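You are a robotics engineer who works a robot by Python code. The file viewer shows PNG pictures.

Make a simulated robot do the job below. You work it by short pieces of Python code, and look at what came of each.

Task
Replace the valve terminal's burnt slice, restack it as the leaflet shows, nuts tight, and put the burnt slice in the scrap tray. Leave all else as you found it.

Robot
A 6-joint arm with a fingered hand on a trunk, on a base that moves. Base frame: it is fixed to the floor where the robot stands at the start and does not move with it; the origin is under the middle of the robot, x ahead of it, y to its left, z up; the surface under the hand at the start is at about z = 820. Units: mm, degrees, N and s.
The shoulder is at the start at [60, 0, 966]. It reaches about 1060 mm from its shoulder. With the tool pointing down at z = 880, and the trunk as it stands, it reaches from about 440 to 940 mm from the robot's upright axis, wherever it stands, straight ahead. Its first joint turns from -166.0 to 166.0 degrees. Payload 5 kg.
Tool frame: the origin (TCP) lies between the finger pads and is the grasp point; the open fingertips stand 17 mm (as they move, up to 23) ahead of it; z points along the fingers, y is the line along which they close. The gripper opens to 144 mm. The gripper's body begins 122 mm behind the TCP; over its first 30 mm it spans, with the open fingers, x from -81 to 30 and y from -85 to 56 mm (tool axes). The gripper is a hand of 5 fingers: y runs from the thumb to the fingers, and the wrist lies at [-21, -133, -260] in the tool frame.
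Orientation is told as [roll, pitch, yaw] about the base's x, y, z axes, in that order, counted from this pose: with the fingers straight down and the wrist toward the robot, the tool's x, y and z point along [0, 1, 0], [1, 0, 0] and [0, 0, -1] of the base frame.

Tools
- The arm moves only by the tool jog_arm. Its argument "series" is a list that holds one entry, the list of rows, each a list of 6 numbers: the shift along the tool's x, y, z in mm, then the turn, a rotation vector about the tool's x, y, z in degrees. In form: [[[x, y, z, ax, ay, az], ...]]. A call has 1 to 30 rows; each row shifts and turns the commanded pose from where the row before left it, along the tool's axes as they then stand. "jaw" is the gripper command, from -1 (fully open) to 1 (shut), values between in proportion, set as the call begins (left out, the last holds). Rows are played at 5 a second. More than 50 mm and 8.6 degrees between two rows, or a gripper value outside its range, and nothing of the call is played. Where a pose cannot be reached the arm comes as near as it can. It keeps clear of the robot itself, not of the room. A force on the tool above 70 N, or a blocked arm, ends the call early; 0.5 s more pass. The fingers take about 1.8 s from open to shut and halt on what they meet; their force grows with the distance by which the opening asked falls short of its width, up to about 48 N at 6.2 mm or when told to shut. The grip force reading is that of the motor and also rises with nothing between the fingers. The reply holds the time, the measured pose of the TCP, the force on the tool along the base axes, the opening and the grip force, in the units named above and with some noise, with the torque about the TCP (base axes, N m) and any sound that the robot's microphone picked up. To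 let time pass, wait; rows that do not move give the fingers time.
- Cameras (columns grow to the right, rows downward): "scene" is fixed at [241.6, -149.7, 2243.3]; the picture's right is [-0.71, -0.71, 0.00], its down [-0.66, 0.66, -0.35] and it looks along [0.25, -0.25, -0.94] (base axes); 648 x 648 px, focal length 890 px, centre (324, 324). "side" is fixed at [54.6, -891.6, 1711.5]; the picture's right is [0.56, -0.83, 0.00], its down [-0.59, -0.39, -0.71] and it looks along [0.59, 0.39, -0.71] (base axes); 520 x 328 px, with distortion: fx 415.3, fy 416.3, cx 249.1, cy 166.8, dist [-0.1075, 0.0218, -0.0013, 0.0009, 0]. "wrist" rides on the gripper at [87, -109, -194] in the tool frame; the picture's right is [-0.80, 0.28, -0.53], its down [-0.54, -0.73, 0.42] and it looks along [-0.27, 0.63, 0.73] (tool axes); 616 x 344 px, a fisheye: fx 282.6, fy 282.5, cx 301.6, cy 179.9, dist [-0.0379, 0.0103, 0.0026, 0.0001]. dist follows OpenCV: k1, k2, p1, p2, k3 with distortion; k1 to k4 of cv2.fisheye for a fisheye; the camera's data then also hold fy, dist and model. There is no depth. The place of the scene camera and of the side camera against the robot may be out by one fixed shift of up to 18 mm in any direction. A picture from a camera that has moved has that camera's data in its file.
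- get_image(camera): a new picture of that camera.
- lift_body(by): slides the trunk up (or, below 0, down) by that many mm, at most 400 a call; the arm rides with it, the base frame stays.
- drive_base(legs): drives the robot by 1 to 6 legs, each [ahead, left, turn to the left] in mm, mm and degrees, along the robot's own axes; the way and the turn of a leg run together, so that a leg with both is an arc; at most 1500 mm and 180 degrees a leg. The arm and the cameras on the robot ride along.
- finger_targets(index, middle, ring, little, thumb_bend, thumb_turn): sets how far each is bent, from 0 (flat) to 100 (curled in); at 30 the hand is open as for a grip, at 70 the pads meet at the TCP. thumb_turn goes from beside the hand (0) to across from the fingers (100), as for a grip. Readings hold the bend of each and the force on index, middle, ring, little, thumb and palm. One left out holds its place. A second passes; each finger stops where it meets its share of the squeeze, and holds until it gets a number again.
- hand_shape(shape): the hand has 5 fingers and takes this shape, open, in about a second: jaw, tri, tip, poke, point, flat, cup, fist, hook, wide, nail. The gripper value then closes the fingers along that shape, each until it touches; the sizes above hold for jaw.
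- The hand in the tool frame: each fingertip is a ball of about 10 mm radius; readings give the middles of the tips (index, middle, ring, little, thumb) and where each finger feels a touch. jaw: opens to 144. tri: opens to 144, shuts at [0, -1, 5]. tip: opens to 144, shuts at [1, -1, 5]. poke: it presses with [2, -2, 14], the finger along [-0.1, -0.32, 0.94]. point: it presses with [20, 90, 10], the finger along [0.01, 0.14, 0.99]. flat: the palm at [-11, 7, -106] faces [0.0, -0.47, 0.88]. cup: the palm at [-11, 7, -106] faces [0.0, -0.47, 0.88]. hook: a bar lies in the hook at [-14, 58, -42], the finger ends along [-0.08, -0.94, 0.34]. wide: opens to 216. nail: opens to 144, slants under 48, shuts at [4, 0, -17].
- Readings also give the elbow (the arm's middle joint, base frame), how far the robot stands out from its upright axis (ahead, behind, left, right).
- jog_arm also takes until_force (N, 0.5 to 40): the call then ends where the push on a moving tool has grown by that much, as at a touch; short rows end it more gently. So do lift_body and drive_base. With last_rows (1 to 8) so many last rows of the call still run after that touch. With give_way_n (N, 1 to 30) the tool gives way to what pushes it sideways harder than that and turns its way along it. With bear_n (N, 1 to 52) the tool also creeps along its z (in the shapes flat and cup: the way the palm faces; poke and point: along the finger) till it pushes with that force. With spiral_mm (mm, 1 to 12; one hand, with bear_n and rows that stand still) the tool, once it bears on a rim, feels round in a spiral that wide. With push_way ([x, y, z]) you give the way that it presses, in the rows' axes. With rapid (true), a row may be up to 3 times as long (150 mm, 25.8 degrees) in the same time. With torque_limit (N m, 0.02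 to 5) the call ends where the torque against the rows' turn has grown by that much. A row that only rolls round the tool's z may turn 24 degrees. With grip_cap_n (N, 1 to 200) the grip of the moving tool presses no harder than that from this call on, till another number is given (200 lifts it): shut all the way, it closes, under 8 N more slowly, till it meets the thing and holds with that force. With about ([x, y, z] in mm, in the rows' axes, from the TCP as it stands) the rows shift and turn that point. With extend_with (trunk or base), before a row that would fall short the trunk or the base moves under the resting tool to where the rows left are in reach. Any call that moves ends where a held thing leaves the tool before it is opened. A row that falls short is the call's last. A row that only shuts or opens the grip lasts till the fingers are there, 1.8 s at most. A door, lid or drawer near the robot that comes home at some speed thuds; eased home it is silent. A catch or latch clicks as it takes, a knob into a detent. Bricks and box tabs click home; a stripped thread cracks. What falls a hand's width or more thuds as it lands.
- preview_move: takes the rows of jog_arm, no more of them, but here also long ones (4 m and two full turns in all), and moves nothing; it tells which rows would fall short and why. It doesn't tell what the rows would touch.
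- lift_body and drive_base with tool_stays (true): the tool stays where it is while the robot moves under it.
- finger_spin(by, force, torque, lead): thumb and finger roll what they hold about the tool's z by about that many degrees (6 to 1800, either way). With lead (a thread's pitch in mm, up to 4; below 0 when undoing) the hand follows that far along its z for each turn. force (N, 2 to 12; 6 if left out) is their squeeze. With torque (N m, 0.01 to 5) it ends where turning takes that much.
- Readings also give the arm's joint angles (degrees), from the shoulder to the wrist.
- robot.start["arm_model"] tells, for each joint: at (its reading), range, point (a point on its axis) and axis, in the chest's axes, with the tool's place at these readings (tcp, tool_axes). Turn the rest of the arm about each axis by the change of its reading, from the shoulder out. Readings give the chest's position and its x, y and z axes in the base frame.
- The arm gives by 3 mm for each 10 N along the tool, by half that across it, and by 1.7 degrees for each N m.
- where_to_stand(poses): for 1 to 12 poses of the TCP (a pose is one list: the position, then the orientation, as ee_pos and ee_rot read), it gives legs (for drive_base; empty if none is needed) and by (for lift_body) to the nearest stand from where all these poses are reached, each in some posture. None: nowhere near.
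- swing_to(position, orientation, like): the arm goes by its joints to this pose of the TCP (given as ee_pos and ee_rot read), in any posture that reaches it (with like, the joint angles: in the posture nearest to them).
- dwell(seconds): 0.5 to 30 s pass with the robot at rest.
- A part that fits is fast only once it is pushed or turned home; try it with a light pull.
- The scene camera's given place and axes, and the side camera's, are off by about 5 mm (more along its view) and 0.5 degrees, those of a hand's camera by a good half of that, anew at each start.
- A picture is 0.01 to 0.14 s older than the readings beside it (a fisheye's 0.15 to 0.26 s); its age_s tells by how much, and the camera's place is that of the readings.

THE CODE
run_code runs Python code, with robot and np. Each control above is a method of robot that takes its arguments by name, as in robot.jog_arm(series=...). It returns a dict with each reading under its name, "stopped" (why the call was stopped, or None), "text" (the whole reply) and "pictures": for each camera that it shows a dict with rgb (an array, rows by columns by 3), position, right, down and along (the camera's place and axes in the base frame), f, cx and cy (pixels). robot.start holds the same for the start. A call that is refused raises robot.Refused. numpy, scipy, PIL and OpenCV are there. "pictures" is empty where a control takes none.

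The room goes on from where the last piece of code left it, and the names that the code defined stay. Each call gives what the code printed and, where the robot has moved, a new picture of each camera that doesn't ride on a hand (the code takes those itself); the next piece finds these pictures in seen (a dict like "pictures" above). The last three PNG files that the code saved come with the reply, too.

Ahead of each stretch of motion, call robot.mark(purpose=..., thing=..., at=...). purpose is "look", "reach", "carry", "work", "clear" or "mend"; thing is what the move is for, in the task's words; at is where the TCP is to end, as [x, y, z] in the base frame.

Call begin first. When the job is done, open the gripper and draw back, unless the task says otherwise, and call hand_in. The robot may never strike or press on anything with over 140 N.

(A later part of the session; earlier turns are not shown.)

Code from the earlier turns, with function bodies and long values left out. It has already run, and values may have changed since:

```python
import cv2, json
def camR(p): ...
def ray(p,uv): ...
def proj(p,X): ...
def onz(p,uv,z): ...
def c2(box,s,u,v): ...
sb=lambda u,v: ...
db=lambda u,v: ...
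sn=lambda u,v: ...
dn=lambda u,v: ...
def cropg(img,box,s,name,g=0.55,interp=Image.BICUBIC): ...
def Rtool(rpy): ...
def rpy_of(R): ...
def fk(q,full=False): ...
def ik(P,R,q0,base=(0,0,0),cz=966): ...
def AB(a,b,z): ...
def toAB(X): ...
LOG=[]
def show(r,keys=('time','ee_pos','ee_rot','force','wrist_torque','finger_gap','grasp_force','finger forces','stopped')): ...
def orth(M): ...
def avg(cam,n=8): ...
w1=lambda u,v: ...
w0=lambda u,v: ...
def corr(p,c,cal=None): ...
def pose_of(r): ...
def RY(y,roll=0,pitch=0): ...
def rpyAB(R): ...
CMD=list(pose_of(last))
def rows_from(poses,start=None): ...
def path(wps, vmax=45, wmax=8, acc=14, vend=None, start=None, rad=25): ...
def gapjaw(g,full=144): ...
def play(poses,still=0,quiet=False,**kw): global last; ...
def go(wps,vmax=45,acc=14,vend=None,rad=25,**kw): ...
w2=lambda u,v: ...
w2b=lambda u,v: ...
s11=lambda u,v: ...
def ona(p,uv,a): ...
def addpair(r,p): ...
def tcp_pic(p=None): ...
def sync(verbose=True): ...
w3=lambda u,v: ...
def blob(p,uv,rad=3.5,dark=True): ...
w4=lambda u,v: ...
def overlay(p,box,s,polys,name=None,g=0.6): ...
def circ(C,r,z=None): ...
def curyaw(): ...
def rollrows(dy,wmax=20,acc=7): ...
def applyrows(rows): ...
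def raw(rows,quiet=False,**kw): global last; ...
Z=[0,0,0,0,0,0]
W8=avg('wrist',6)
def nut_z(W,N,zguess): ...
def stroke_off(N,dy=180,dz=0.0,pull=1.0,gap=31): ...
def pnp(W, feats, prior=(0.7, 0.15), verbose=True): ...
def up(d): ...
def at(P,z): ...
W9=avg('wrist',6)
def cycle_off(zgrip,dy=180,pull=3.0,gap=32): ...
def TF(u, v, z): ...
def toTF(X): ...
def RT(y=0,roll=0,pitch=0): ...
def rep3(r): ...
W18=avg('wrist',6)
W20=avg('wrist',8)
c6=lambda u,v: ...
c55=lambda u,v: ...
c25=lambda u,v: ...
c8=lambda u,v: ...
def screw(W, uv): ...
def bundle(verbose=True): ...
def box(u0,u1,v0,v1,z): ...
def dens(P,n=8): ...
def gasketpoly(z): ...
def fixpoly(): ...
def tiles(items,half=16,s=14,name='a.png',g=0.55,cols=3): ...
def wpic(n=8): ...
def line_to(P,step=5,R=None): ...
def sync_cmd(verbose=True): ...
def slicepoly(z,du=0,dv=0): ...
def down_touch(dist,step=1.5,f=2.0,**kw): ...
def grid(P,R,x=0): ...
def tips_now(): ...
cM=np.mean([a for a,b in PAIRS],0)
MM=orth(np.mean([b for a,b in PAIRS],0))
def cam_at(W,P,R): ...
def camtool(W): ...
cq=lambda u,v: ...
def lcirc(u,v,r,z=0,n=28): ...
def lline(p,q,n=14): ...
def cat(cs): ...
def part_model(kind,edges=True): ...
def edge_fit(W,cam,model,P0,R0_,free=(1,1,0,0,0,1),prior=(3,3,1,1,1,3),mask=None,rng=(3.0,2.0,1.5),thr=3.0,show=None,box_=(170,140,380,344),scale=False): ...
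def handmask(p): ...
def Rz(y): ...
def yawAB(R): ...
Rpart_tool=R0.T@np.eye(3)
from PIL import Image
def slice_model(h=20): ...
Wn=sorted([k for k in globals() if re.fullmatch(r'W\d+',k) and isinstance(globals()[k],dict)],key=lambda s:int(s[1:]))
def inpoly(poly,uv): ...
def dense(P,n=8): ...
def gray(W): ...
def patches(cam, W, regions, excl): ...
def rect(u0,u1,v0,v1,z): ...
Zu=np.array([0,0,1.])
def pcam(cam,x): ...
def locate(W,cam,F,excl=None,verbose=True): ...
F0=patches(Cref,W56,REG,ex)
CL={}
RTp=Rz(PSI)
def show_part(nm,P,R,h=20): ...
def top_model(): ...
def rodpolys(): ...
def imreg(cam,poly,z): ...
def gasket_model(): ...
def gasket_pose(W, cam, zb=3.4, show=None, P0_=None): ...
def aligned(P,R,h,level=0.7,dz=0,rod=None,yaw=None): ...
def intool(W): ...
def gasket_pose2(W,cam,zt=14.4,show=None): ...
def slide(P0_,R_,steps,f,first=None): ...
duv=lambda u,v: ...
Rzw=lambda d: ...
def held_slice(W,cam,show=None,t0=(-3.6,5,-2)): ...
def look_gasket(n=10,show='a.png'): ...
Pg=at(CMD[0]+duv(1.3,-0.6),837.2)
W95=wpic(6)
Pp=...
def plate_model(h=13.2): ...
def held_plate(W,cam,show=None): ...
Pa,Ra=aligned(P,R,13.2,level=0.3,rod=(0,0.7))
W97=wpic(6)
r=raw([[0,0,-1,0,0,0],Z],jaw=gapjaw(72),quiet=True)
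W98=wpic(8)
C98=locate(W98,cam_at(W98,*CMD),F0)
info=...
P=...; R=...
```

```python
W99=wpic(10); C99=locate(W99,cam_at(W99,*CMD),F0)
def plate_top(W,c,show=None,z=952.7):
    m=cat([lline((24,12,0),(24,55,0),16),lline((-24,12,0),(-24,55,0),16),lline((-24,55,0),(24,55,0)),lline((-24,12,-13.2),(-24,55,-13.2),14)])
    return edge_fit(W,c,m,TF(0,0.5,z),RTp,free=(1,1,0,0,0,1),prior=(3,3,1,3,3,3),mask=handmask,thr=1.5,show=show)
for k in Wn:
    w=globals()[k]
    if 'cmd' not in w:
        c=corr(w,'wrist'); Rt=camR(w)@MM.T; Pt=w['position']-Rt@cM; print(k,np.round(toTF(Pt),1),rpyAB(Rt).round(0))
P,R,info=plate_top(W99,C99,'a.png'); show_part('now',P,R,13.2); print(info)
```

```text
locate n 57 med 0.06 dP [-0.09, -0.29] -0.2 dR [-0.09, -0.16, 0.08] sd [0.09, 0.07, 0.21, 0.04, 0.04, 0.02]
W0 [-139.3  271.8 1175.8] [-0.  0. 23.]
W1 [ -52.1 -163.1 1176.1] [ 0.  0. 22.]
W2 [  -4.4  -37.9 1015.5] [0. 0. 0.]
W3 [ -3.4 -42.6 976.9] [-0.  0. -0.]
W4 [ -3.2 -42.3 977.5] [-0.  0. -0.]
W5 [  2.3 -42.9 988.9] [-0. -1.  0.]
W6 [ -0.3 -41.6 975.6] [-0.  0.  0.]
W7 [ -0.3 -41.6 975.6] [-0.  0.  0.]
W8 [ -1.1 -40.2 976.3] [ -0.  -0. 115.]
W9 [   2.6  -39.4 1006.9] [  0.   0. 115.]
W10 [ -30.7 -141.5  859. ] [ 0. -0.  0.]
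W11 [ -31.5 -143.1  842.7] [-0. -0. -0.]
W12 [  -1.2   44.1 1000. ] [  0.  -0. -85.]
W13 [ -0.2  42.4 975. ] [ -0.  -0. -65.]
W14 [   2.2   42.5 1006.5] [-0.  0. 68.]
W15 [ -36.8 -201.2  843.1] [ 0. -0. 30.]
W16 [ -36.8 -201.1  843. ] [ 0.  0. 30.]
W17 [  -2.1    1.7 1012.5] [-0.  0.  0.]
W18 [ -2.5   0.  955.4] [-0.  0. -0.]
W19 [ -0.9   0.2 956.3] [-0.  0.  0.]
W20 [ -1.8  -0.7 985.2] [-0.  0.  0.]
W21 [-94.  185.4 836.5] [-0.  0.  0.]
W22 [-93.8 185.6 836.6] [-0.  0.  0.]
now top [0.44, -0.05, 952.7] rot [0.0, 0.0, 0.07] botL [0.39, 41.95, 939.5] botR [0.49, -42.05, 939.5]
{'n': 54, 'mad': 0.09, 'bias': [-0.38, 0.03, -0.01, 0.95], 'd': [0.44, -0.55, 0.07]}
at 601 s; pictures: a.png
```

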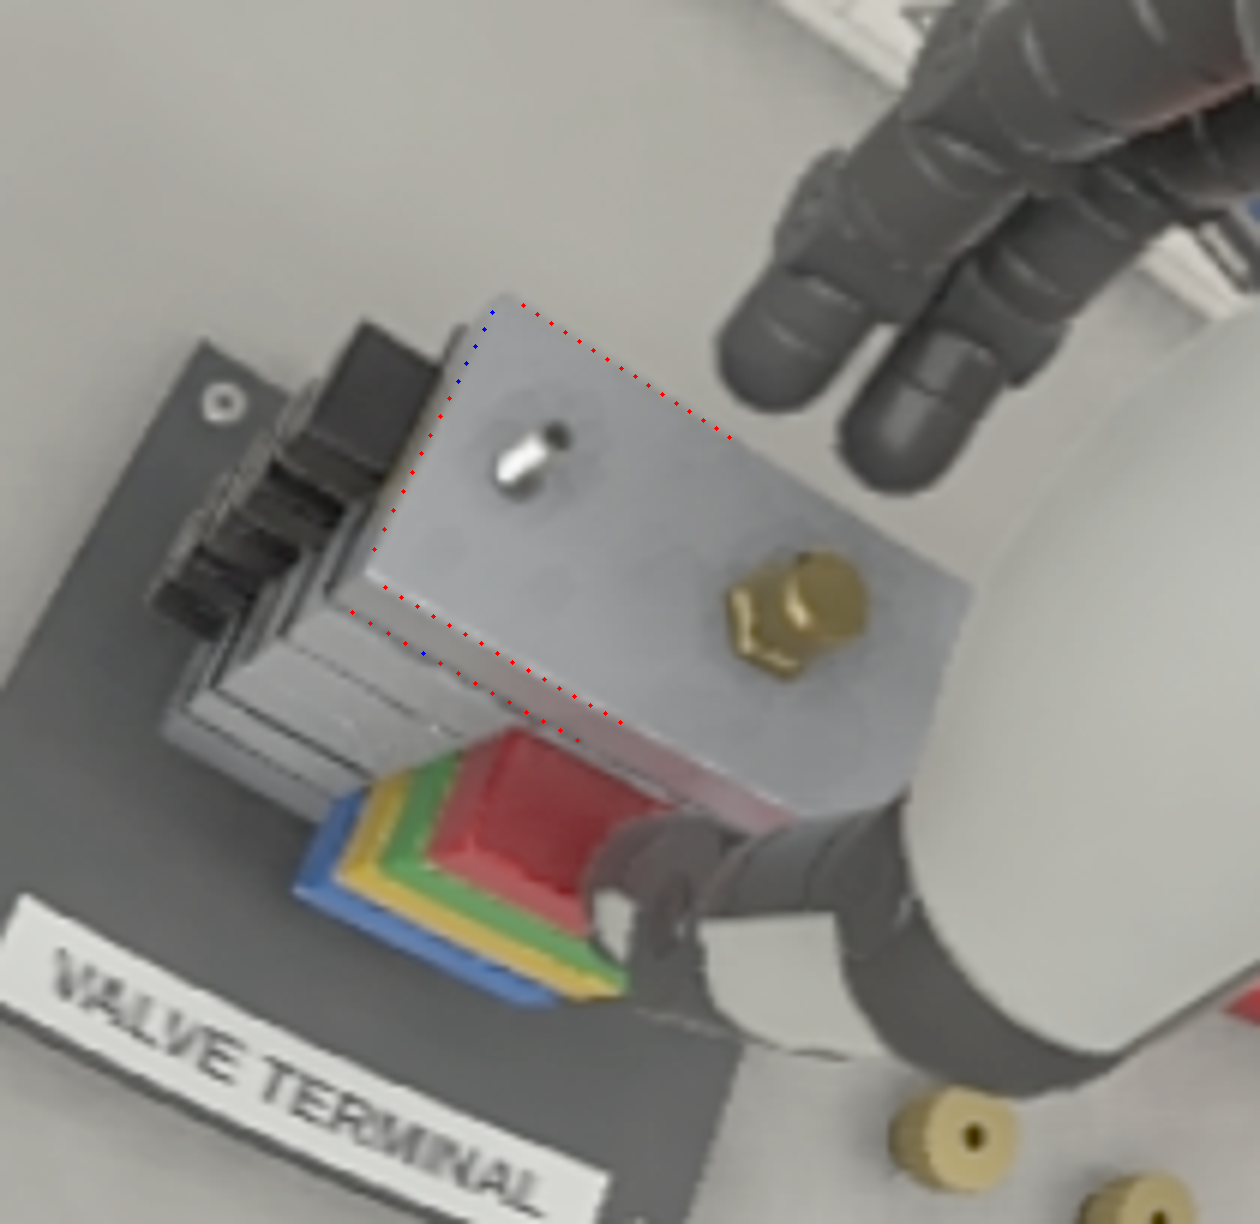

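```python
C18=locate(W18,corr(W18,'wrist'),F0)
P,R,info=plate_top(W18,C18,'a.png'); show_part('before',P,R,13.2); print(info)
P,R,info=edge_fit(W18,C18,plate_model(),TF(0,0.5,952.7),RTp,free=(1,1,1,0,0,1),prior=(3,3,1,3,3,3),mask=handmask,thr=1.5); show_part('before, free z',P,R,13.2)
ims=[cropg(globals()[k]['rgb'],(240,170,360,300),3.5,None) for k in ('W6','W8','W9','W10','W11','W13','W14','W15','W16')]
o=Image.new('RGB',(420*3,455*3))
for i,m in enumerate(ims): o.paste(m,(420*(i%3),455*(i//3)))
o.save('b.png')
```

```text
locate n 57 med 0.07 dP [1.35, 0.8] 0.38 dR [-0.13, -0.07, 0.21] sd [0.07, 0.07, 0.19, 0.03, 0.03, 0.02]
before top [0.42, 1.01, 952.7] rot [0.0, 0.0, 0.58] botL [-0.0, 43.01, 939.5] botR [0.84, -40.99, 939.5]
{'n': 56, 'mad': 0.12, 'bias': [-0.32, 0.05, 0.01, 1.12], 'd': [0.42, 0.51, 0.58]}
before, free z top [0.05, -0.08, 953.91] rot [0.0, 0.0, 0.22] botL [-0.12, 41.91, 940.71] botR [0.21, -42.08, 940.71]
at 601 s; pictures: a.png, b.png
```

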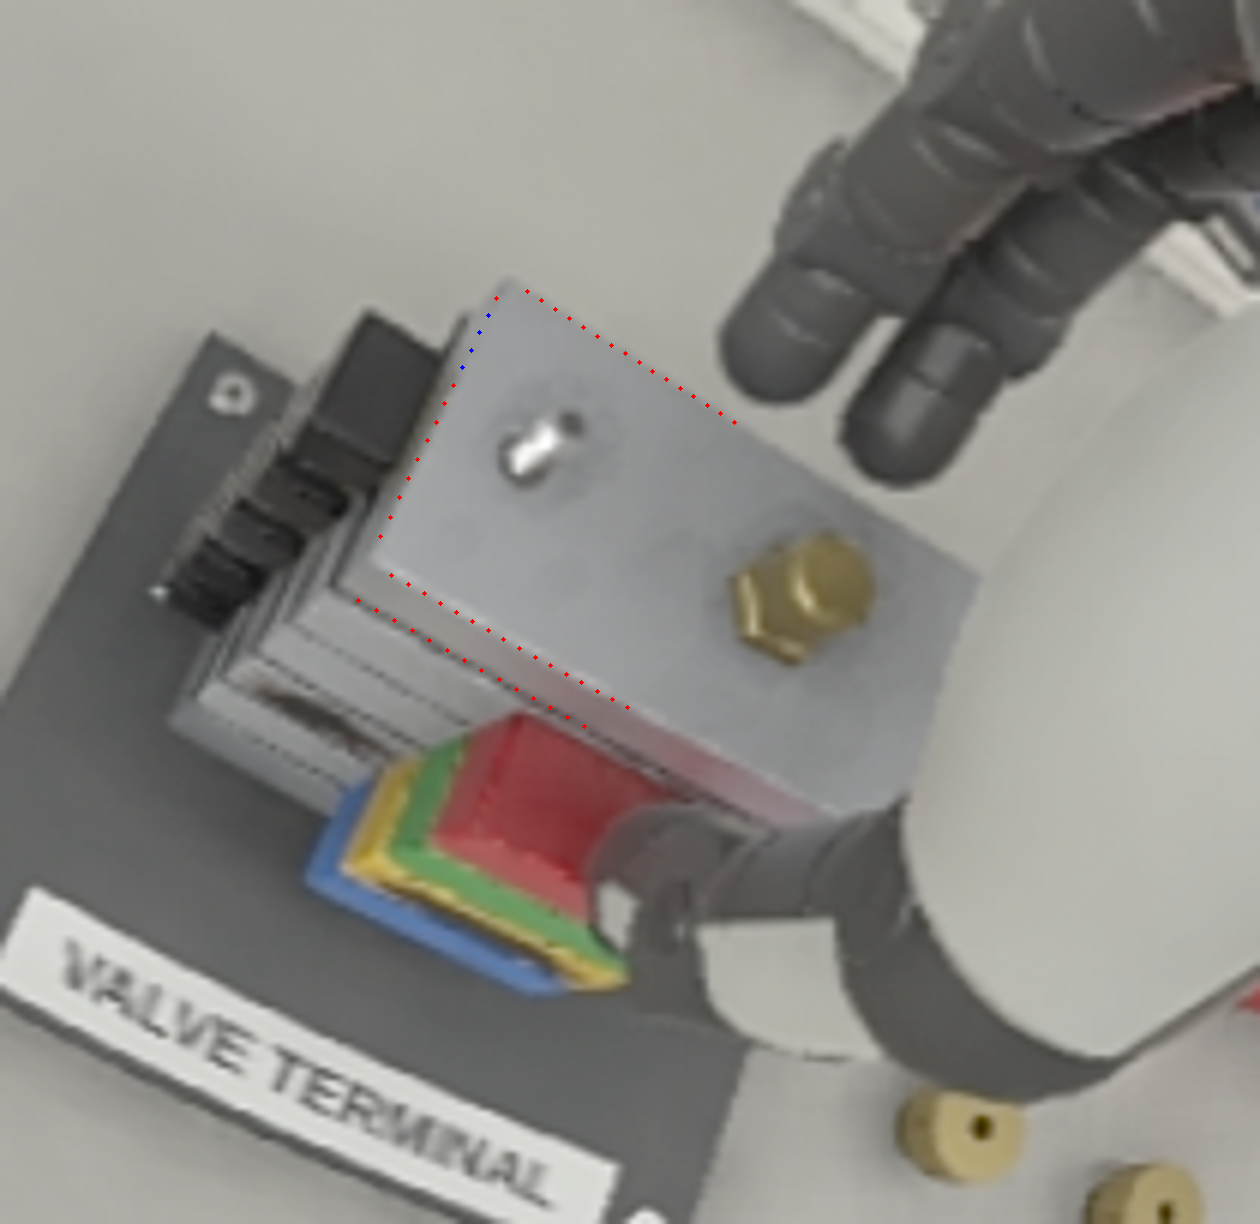

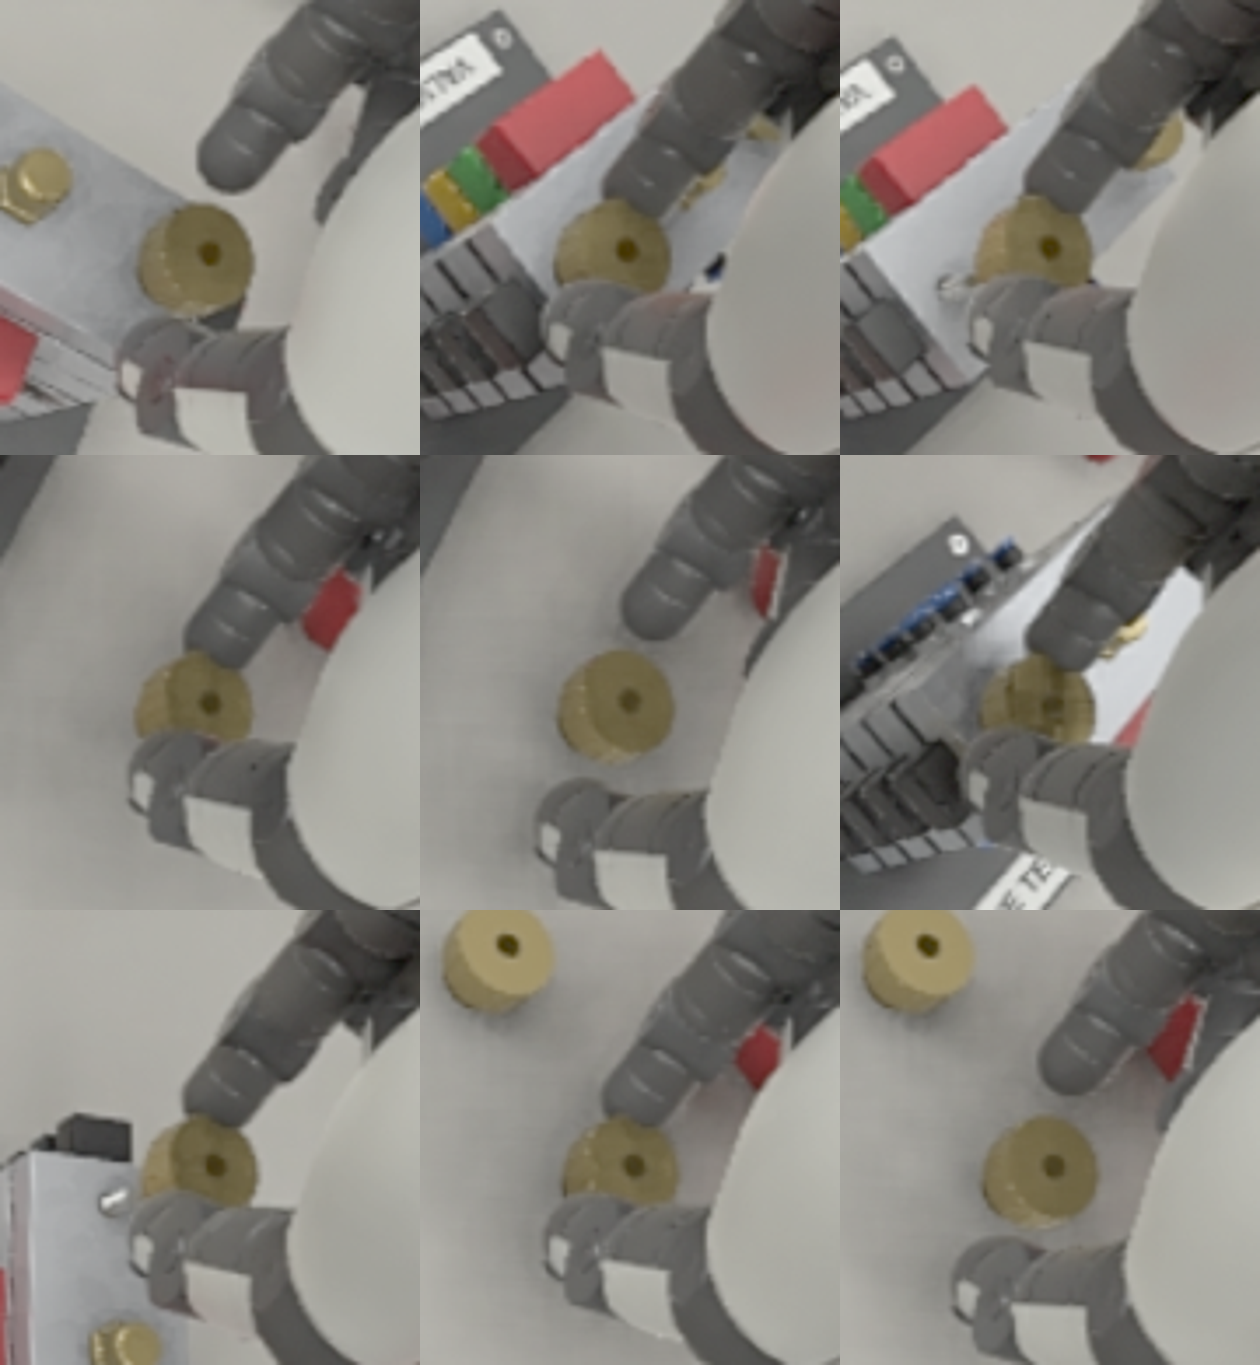

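```python
Pn=TF(-30.4,-141.8,840.2)
poses=path([(at(CMD[0],998),RT(0)),(TF(-25,-125,998),RT(0)),(at(Pn,930),RT(0)),(at(Pn,880),RT(0))],vmax=42,acc=9,vend=5,rad=20)
print(len(poses),[np.round(toTF(p)).tolist() for p,r in poses])
robot.mark(purpose='reach',thing='nut',at=Pn.tolist())
r=play(poses,quiet=True); rep3(r)
r=robot.hand_shape(shape='tip'); last=r; rep3(r)
def nut_tool(W,zt,guess=(0,0),show=None,free=(1,1,0,0,0,0)):
    # top-face centre of the nut in the tool frame, for a given depth zt
    ct=camtool(W); uv=blob(W,proj(ct,np.array([guess[0],guess[1],zt]))[0],4.5); uv=blob(W,uv,4.0); d=ray(ct,uv); P=ct['position']+d*(zt-ct['position'][2])/d[2]
    if show:
        t=np.linspace(0,2*np.pi,40); c=lambda r,z:P+np.c_[r*np.cos(t),r*np.sin(t),0*t+z]
        u0,v0=int(uv[0]),int(uv[1]); overlay(dict(ct,rgb=W['rgb']),(u0-50,v0-45,u0+40,v0+45),10,[(c(12.5,0),(255,0,0)),(c(3,0),(255,0,0)),(c(12.5,14),(0,0,255))],show)
    return P
W100=wpic(8); print(np.round(nut_tool(W100,r['ee_pos'][2]-842.7,show='a.png'),2))
for k,z in (('W6',0.3),('W10',0),('W11',0),('W15',0.5),('W16',0.5)): print(k,np.round(nut_tool(globals()[k],z),2))
```

```text
12 [[1.0, 0.0, 965.0], [1.0, 0.0, 980.0], [-1.0, -8.0, 996.0], [-7.0, -36.0, 998.0], [-14.0, -72.0, 998.0], [-22.0, -108.0, 998.0], [-27.0, -130.0, 979.0], [-29.0, -138.0, 944.0], [-30.0, -142.0, 917.0], [-30.0, -142.0, 897.0], [-30.0, -142.0, 884.0], [-30.0, -142.0, 880.0]]
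t=603.5 TF=[ -30.2 -142.1  882.3] cmd=[ -30.4 -141.8  880. ] rpy=[-0.2  0.   0.4] F=[-0.2  0.5  1.1] Tq=[-0.01, -0.03, -0.01] gap=71.1 ff=(0.0, 0.0, 0.1)
      tips=([11.4, 46.2, 6.1], [-11.8, 46.2, 5.8], [0.7, -47.5, 5.6]) touch=[] stop= 
t=604.4 TF=[ -28.4 -142.9  880.4] cmd=[ -30.4 -141.8  880. ] rpy=[-0.2  0.   0.4] F=[ 0.1 -0.7 -0.4] Tq=[-0.0, 0.01, -0.03] gap=138.7 ff=(0.0, 0.1, 0.0)
      tips=([1.3, 81.4, 4.3], [-13.3, -5.6, -60.3], [0.2, -81.7, 2.8]) touch=[] stop= 
[ 3.2  0.2 37.7]
W6 [0.1 0.  0.3]
W10 [0.6 1.1 0. ]
W11 [0.9 1.5 0. ]
W15 [-1.3  0.1  0.5]
W16 [-1.4 -0.   0.5]
at 604 s; pictures: scene, side, a.png
```

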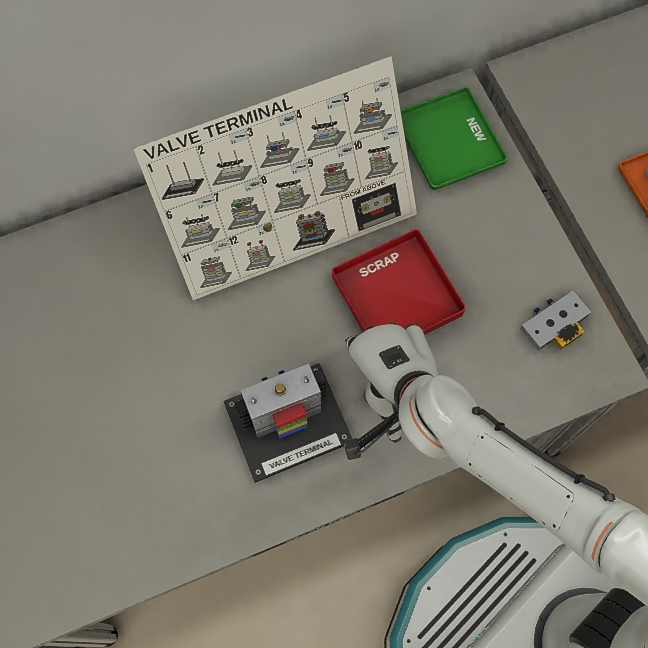

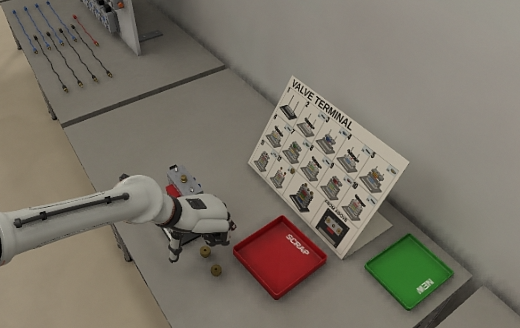

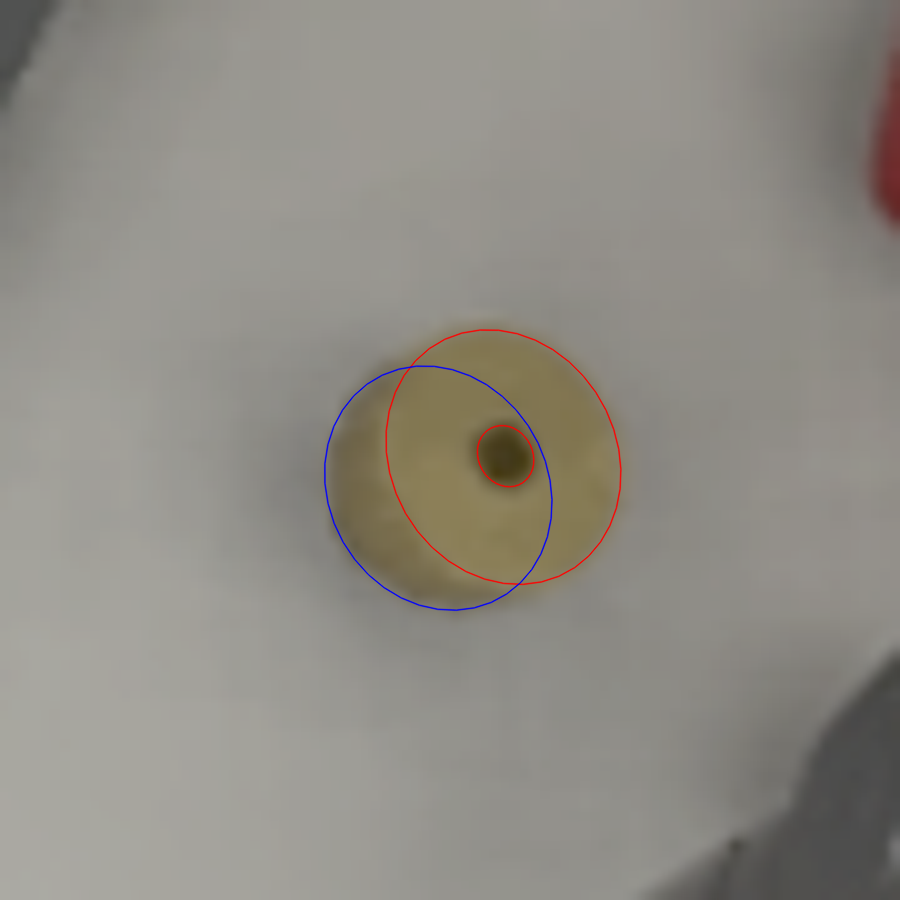

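```python
Pn=TF(-29.0,-140.4,840.2)
robot.mark(purpose='reach',thing='nut',at=Pn.tolist())
r=play(path([(Pn,RT(0))],vmax=8,acc=3,vend=1.5),still=1,quiet=True,jaw=gapjaw(44)); rep3(r)
W101=wpic(8); print(np.round(nut_tool(W101,r['ee_pos'][2]-842.7,show='a.png'),2),np.round(nut_tool(W101,-2.5),2))
```

```text
t=607.3 TF=[ -29.4 -140.3  842. ] cmd=[ -29.  -140.4  840.2] rpy=[-0.2  0.   0.4] F=[-0.3 -0.6 -0.4] Tq=[0.01, 0.03, 0.0] gap=43.0 ff=(0.1, 0.0, 0.0)
      tips=([0.5, 30.7, 6.0], [-13.0, -5.1, -67.0], [-0.5, -32.7, 3.7]) touch=[] stop= 
[ 0.2 -0.3 -0.7] [ 1.1 -1.4 -2.5]
at 607 s; pictures: scene, side, a.png
```

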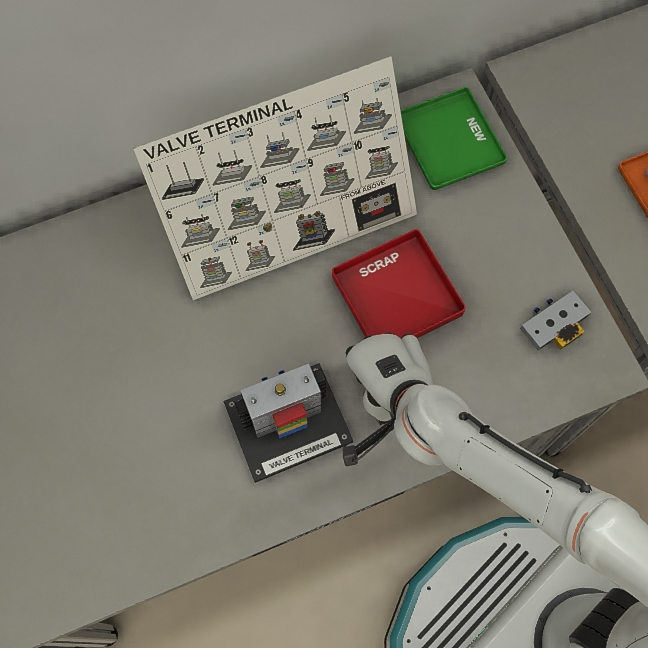

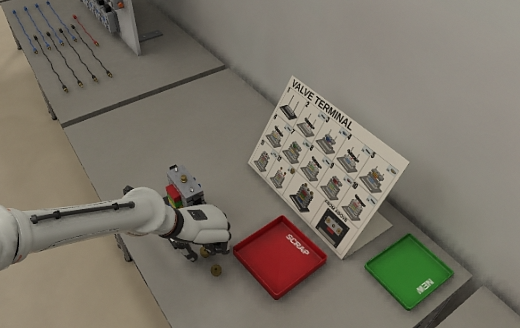

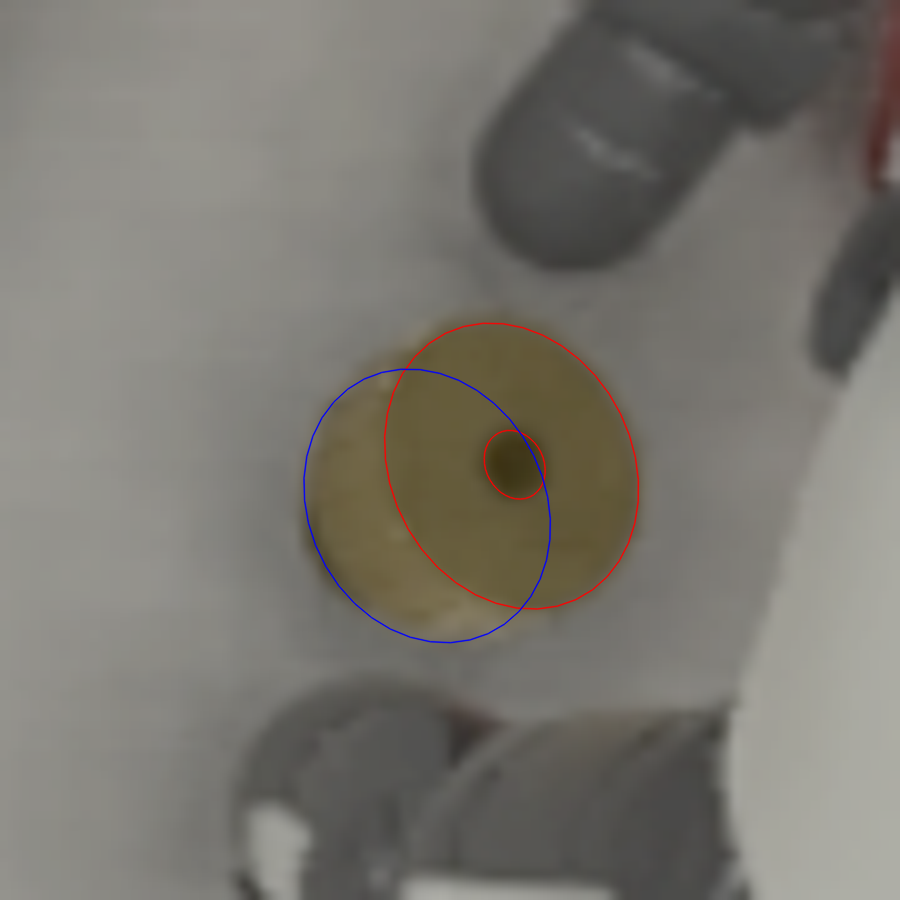

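```python
r=raw([Z],jaw=1,grip_cap_n=15,quiet=True); rep3(r)
if r['finger forces'][4]<9: r=raw([Z,Z],quiet=True); rep3(r)
W102=wpic(6); nt=nut_tool(W102,-1.5); print(np.round(nt,2))
if r['finger forces'][4]>9 and 16<r['finger_gap']<27 and abs(nt[0])<2.5:
    Ph=TF(0,-42,992)-RT(115)@np.r_[nt[:2],0]
    robot.mark(purpose='carry',thing='nut',at=at(Ph,978).tolist())
    poses=path([(CMD[0]+[0,0,60],RT(3)),(TF(-26,-130,1003),RT(45)),(at(Ph,1003),RT(110)),(Ph,RT(115))],vmax=42,acc=10,vend=3,rad=25)
    print(len(poses),[(np.round(toTF(p)).tolist(),float(rpyAB(r_)[2].round())) for p,r_ in poses])
    r=play(poses,still=4,quiet=True); rep3(r)
    W103=wpic(10); print(np.round(nut_tool(W103,-1.5,show='a.png'),2))
    cropg(W103['rgb'],(0,0,616,344),2,'b.png'); cropg(W8['rgb'],(0,0,616,344),2,'c.png')
```

```text
t=609.0 TF=[ -29.4 -140.3  841.9] cmd=[ -29.  -140.4  840.2] rpy=[-0.2  0.   0.4] F=[0.3 0.1 0.2] Tq=[0.02, -0.0, -0.01] gap=17.2 ff=(14.8, 0.0, 14.7)
      tips=([1.1, 17.5, 6.3], [-12.8, -5.2, -75.7], [-0.4, -23.1, 4.0]) touch=[[0.4, 9.9, 5.7], [0.0, -14.4, 4.1]] stop= 
[-0.4 -1.9 -1.5]
20 [([-29.0, -140.0, 850.0], 1.0), ([-29.0, -140.0, 869.0], 2.0), ([-29.0, -140.0, 895.0], 3.0), ([-29.0, -139.0, 917.0], 10.0), ([-28.0, -137.0, 936.0], 18.0), ([-27.0, -135.0, 954.0], 26.0), ([-27.0, -133.0, 973.0], 33.0), ([-26.0, -131.0, 992.0], 41.0), ([-25.0, -125.0, 1003.0], 49.0), ([-22.0, -115.0, 1003.0], 56.0), ([-19.0, -105.0, 1003.0], 64.0), ([-16.0, -94.0, 1003.0], 72.0), ([-13.0, -83.0, 1003.0], 79.0), ([-10.0, -73.0, 1003.0], 87.0), ([-7.0, -62.0, 1003.0], 95.0), ([-4.0, -52.0, 1003.0], 102.0), ([-2.0, -43.0, 1003.0], 108.0), ([-1.0, -41.0, 998.0], 113.0), ([-1.0, -40.0, 993.0], 115.0), ([-1.0, -40.0, 992.0], 115.0)]
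t=614.0 TF=[ -0.8 -39.9 992.4] cmd=[ -1.1 -40.5 992. ] rpy=[  0.    0.  115.3] F=[-0.1 -0.  -0.4] Tq=[0.0, 0.0, 0.01] gap=16.6 ff=(14.5, 0.1, 14.7)
      tips=([1.1, 17.5, 6.3], [-12.5, -3.1, -83.0], [-0.4, -23.1, 4.0]) touch=[[1.4, 10.3, 6.0], [0.2, -13.7, 4.4]] stop= 
[-0.7 -2.  -1.5]
at 614 s; pictures: scene, side, a.png, b.png, c.png
```

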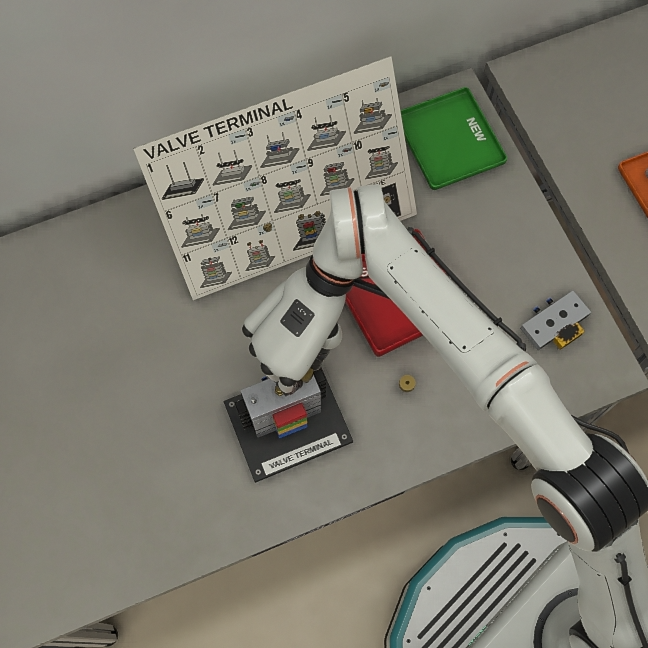

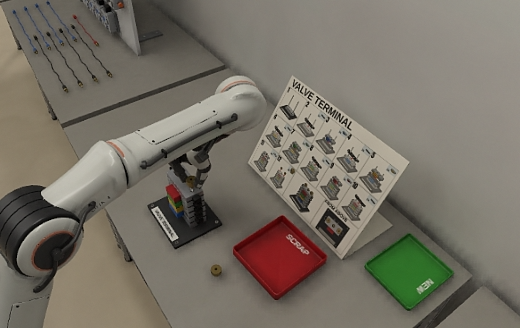

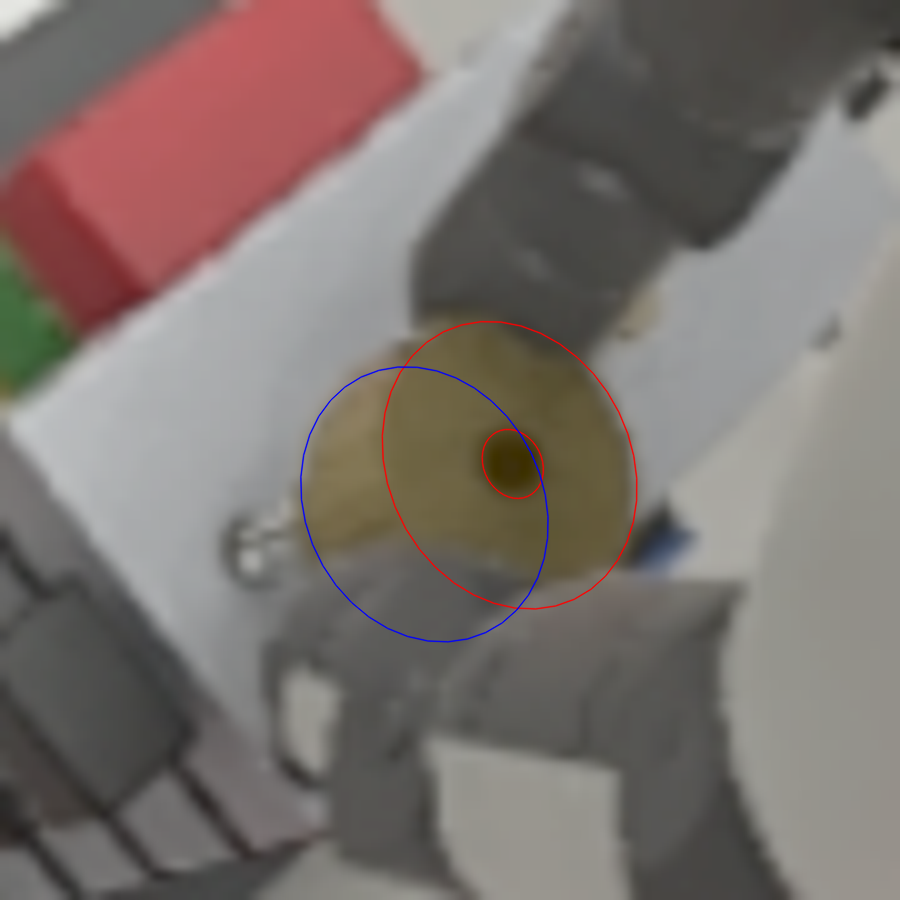

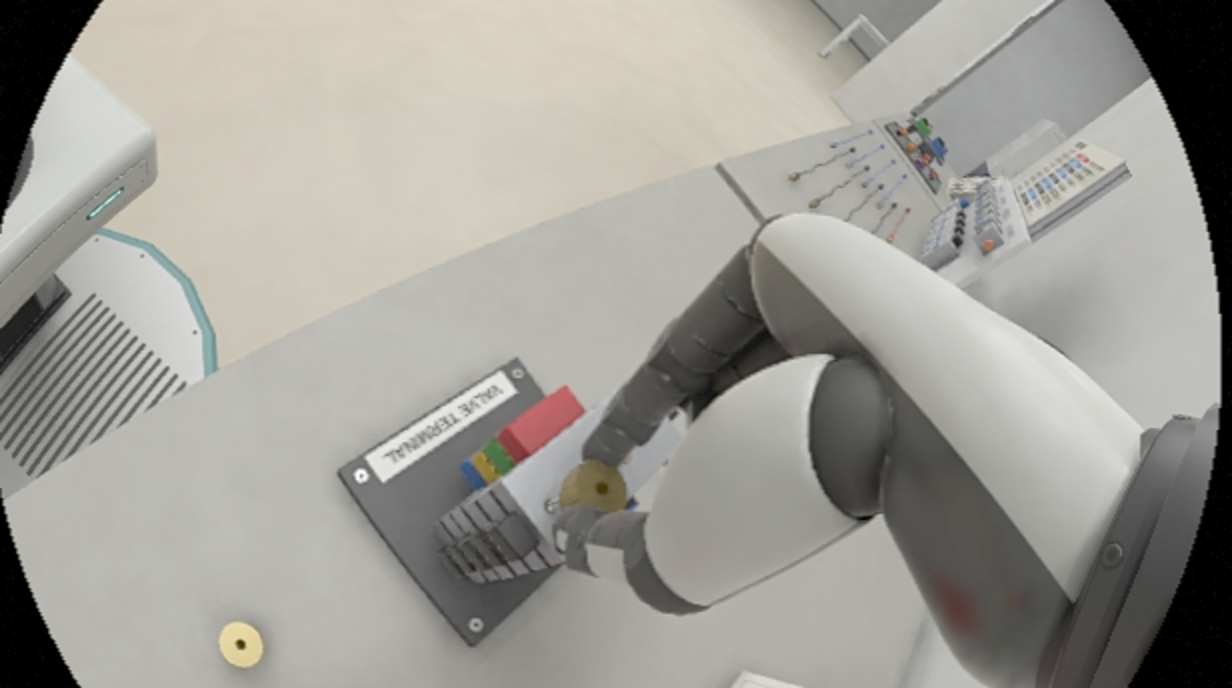

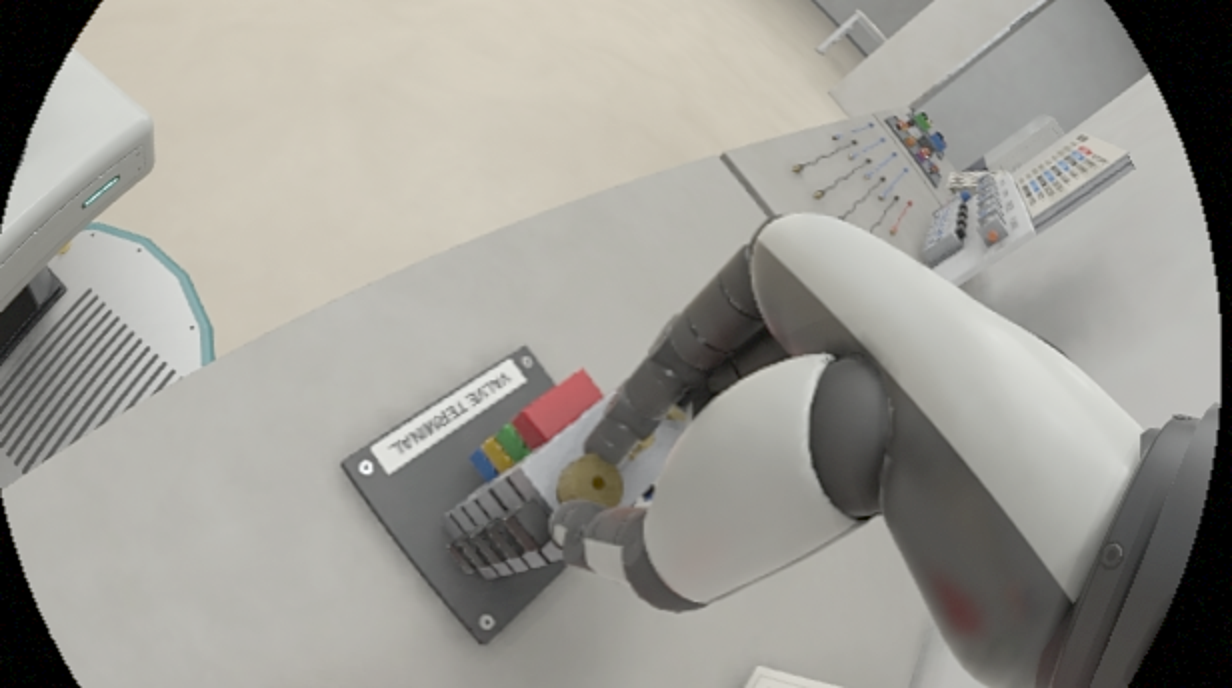

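```python
ct=camtool(W103); uvn=proj(ct,nut_tool(W103,-1.5))[0]; u0,v0=int(uvn[0]),int(uvn[1])
uvh=np.array([u0-50+25.7-.5,v0-45+54.8-.5]); d=ray(ct,uvh); H=ct['position']+d*(39.6-ct['position'][2])/d[2]; print('plate hole in tool',np.round(H,2))
C8=corr(W8,'wrist')
ex=np.zeros((344,616),np.uint8)
cv2.fillPoly(ex,[np.array([(215,250),(262,215),(300,185),(340,130),(385,100),(430,100),(616,200),(616,344),(460,344),(440,300),(345,315),(270,295),(235,296)])],255)
REG=[(rect(-88,-55,-86,86,832.5),TF(0,0,832.5),Zu),(rect(30,55,-86,-66,832.5),TF(0,0,832.5),Zu),imreg(C8,[(392,80),(435,58),(462,100),(448,120),(420,105)],825),
     imreg(C8,[(465,100),(545,66),(566,80),(515,125),(470,132)],900),imreg(C8,[(45,118),(80,120),(104,170),(20,232),(8,200)],300),imreg(C8,[(355,72),(368,70),(372,86),(358,88)],820.7),imreg(C8,[(442,55),(462,55),(476,75),(468,90)],840)]
F115=patches(C8,W8,REG,ex); print(len(F115))
C103=locate(W103,cam_at(W103,*CMD),F115); C9=locate(W9,corr(W9,'wrist'),F115)
def nut_world(W,c,z): uv=proj(camtool(W),nut_tool(W,0))[0]; return onz(c,uv,z)
print('rod from W8',np.round(toTF(nut_world(W8,C8,976.0)),2),'z of W8 TCP',np.round(toTF(C8['position']-(camR(C8)@camR(ct).T)@ct['position']),1))
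Rt=camR(C103)@camR(ct).T; Pt=C103['position']-Rt@ct['position']; print('TCP',np.round(toTF(Pt),2),'nut',np.round(toTF(Pt+Rt@nut_tool(W103,-1.5)),2),'plate hole',np.round(toTF(onz(C103,uvh,952.7)),2))
overlay(dict(C9,rgb=W9['rgb']),(250,215,320,275),14,rodpolys()[3:4]+[(np.array([TF(3.7*np.cos(a),-42.1+3.7*np.sin(a),952.7) for a in np.linspace(0,6.3,25)]),(0,0,255))],'a.png')
overlay(dict(C103,rgb=W103['rgb']),(250,215,320,275),14,rodpolys()[3:4]+[(np.array([TF(3.7*np.cos(a),-42.1+3.7*np.sin(a),952.7) for a in np.linspace(0,6.3,25)]),(0,0,255))],'b.png')
```

```text
plate hole in tool [ 2.4 -1.4 39.6]
83
locate n 75 med 0.29 dP [-0.38, 1.12] -0.3 dR [0.18, 0.14, -0.11] sd [0.08, 0.12, 0.33, 0.02, 0.02, 0.01]
locate n 59 med 0.13 dP [-2.78, -1.15] -0.13 dR [0.16, 0.1, -0.12] sd [0.09, 0.1, 0.25, 0.01, 0.02, 0.01]
rod from W8 [ -2.1 -40.3 976. ] z of W8 TCP [ -1.1 -40.2 976.3]
TCP [ -1.5 -39.4 991.6] nut [ -0.1 -41.  993.1] plate hole [ -3.3 -42.1 952.7]
at 614 s; pictures: a.png, b.png
```

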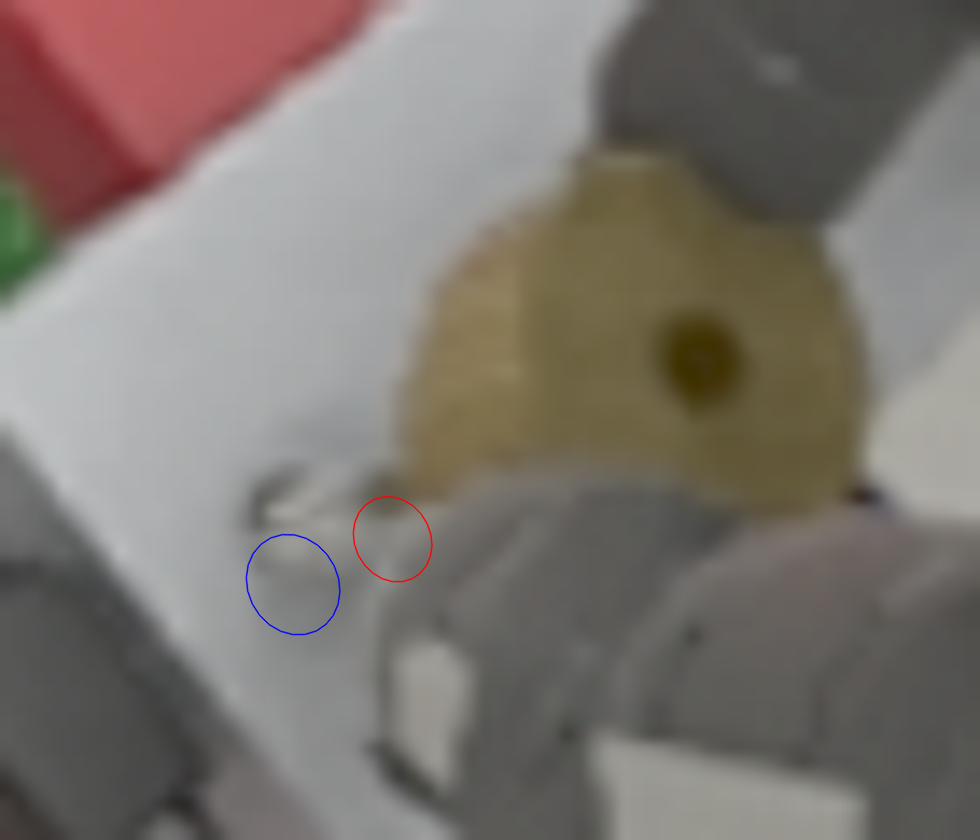

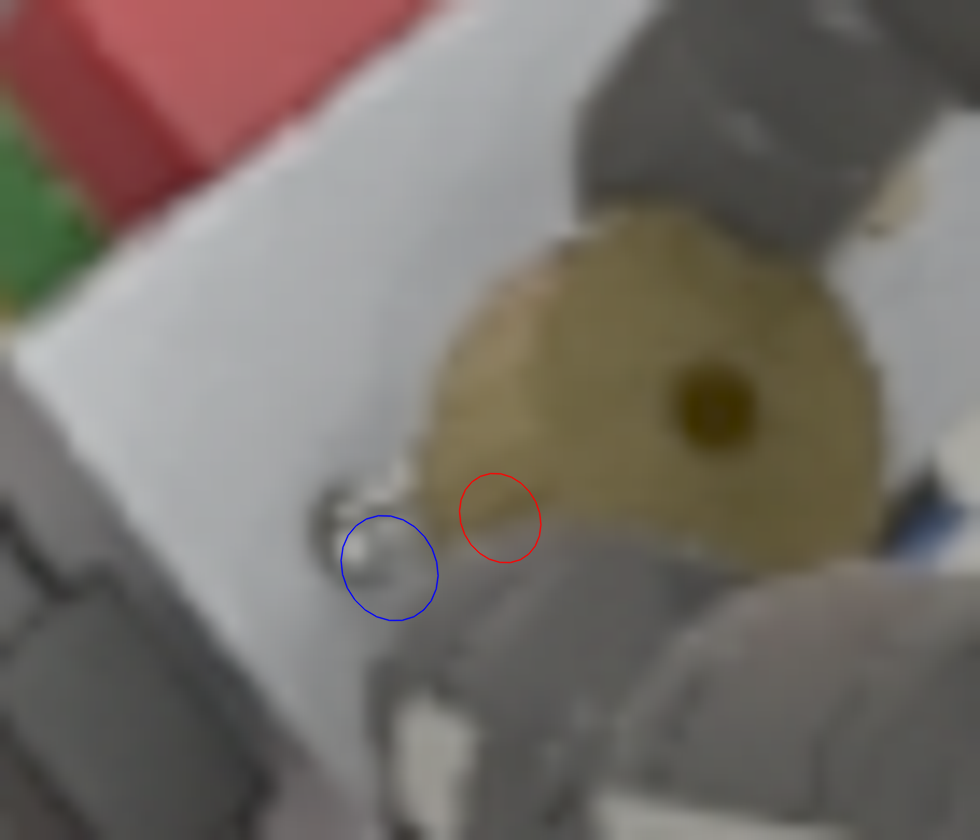

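```python
r=slide(CMD[0]+duv(-2.6,-0.4),CMD[1],[0.2,0.8,1,1,1.2,1.2,1.3,1.5,1.5,1.5,1.5,1.2,1.2,1.2,1.2],3)
W104=wpic(8); print(np.round(nut_tool(W104,-1.5,show='a.png'),2))
```

```text
cmd offset [0.23, -0.42, 0.78] sd [0.51, 0.38, 0.35]
t=617.6 TF=[ -2.6 -41.  977.8] cmd=[ -3.5 -41.3 978.6] rpy=[  0.   -0.1 115.3] F=[ 1.2 -0.4  1.1] Tq=[0.03, 0.02, 0.04] gap=16.5 ff=(14.5, 0.0, 15.9)
      tips=([0.8, 15.9, 5.9], [-12.5, -3.1, -83.0], [-0.4, -23.1, 4.0]) touch=[[0.7, 10.1, 6.0], [-0.5, -14.1, 3.6]] stop=stopped in row 15: the force on the tool changed by as much as was ask 
[-0.8 -2.1 -1.5]
at 618 s; pictures: scene, side, a.png
```

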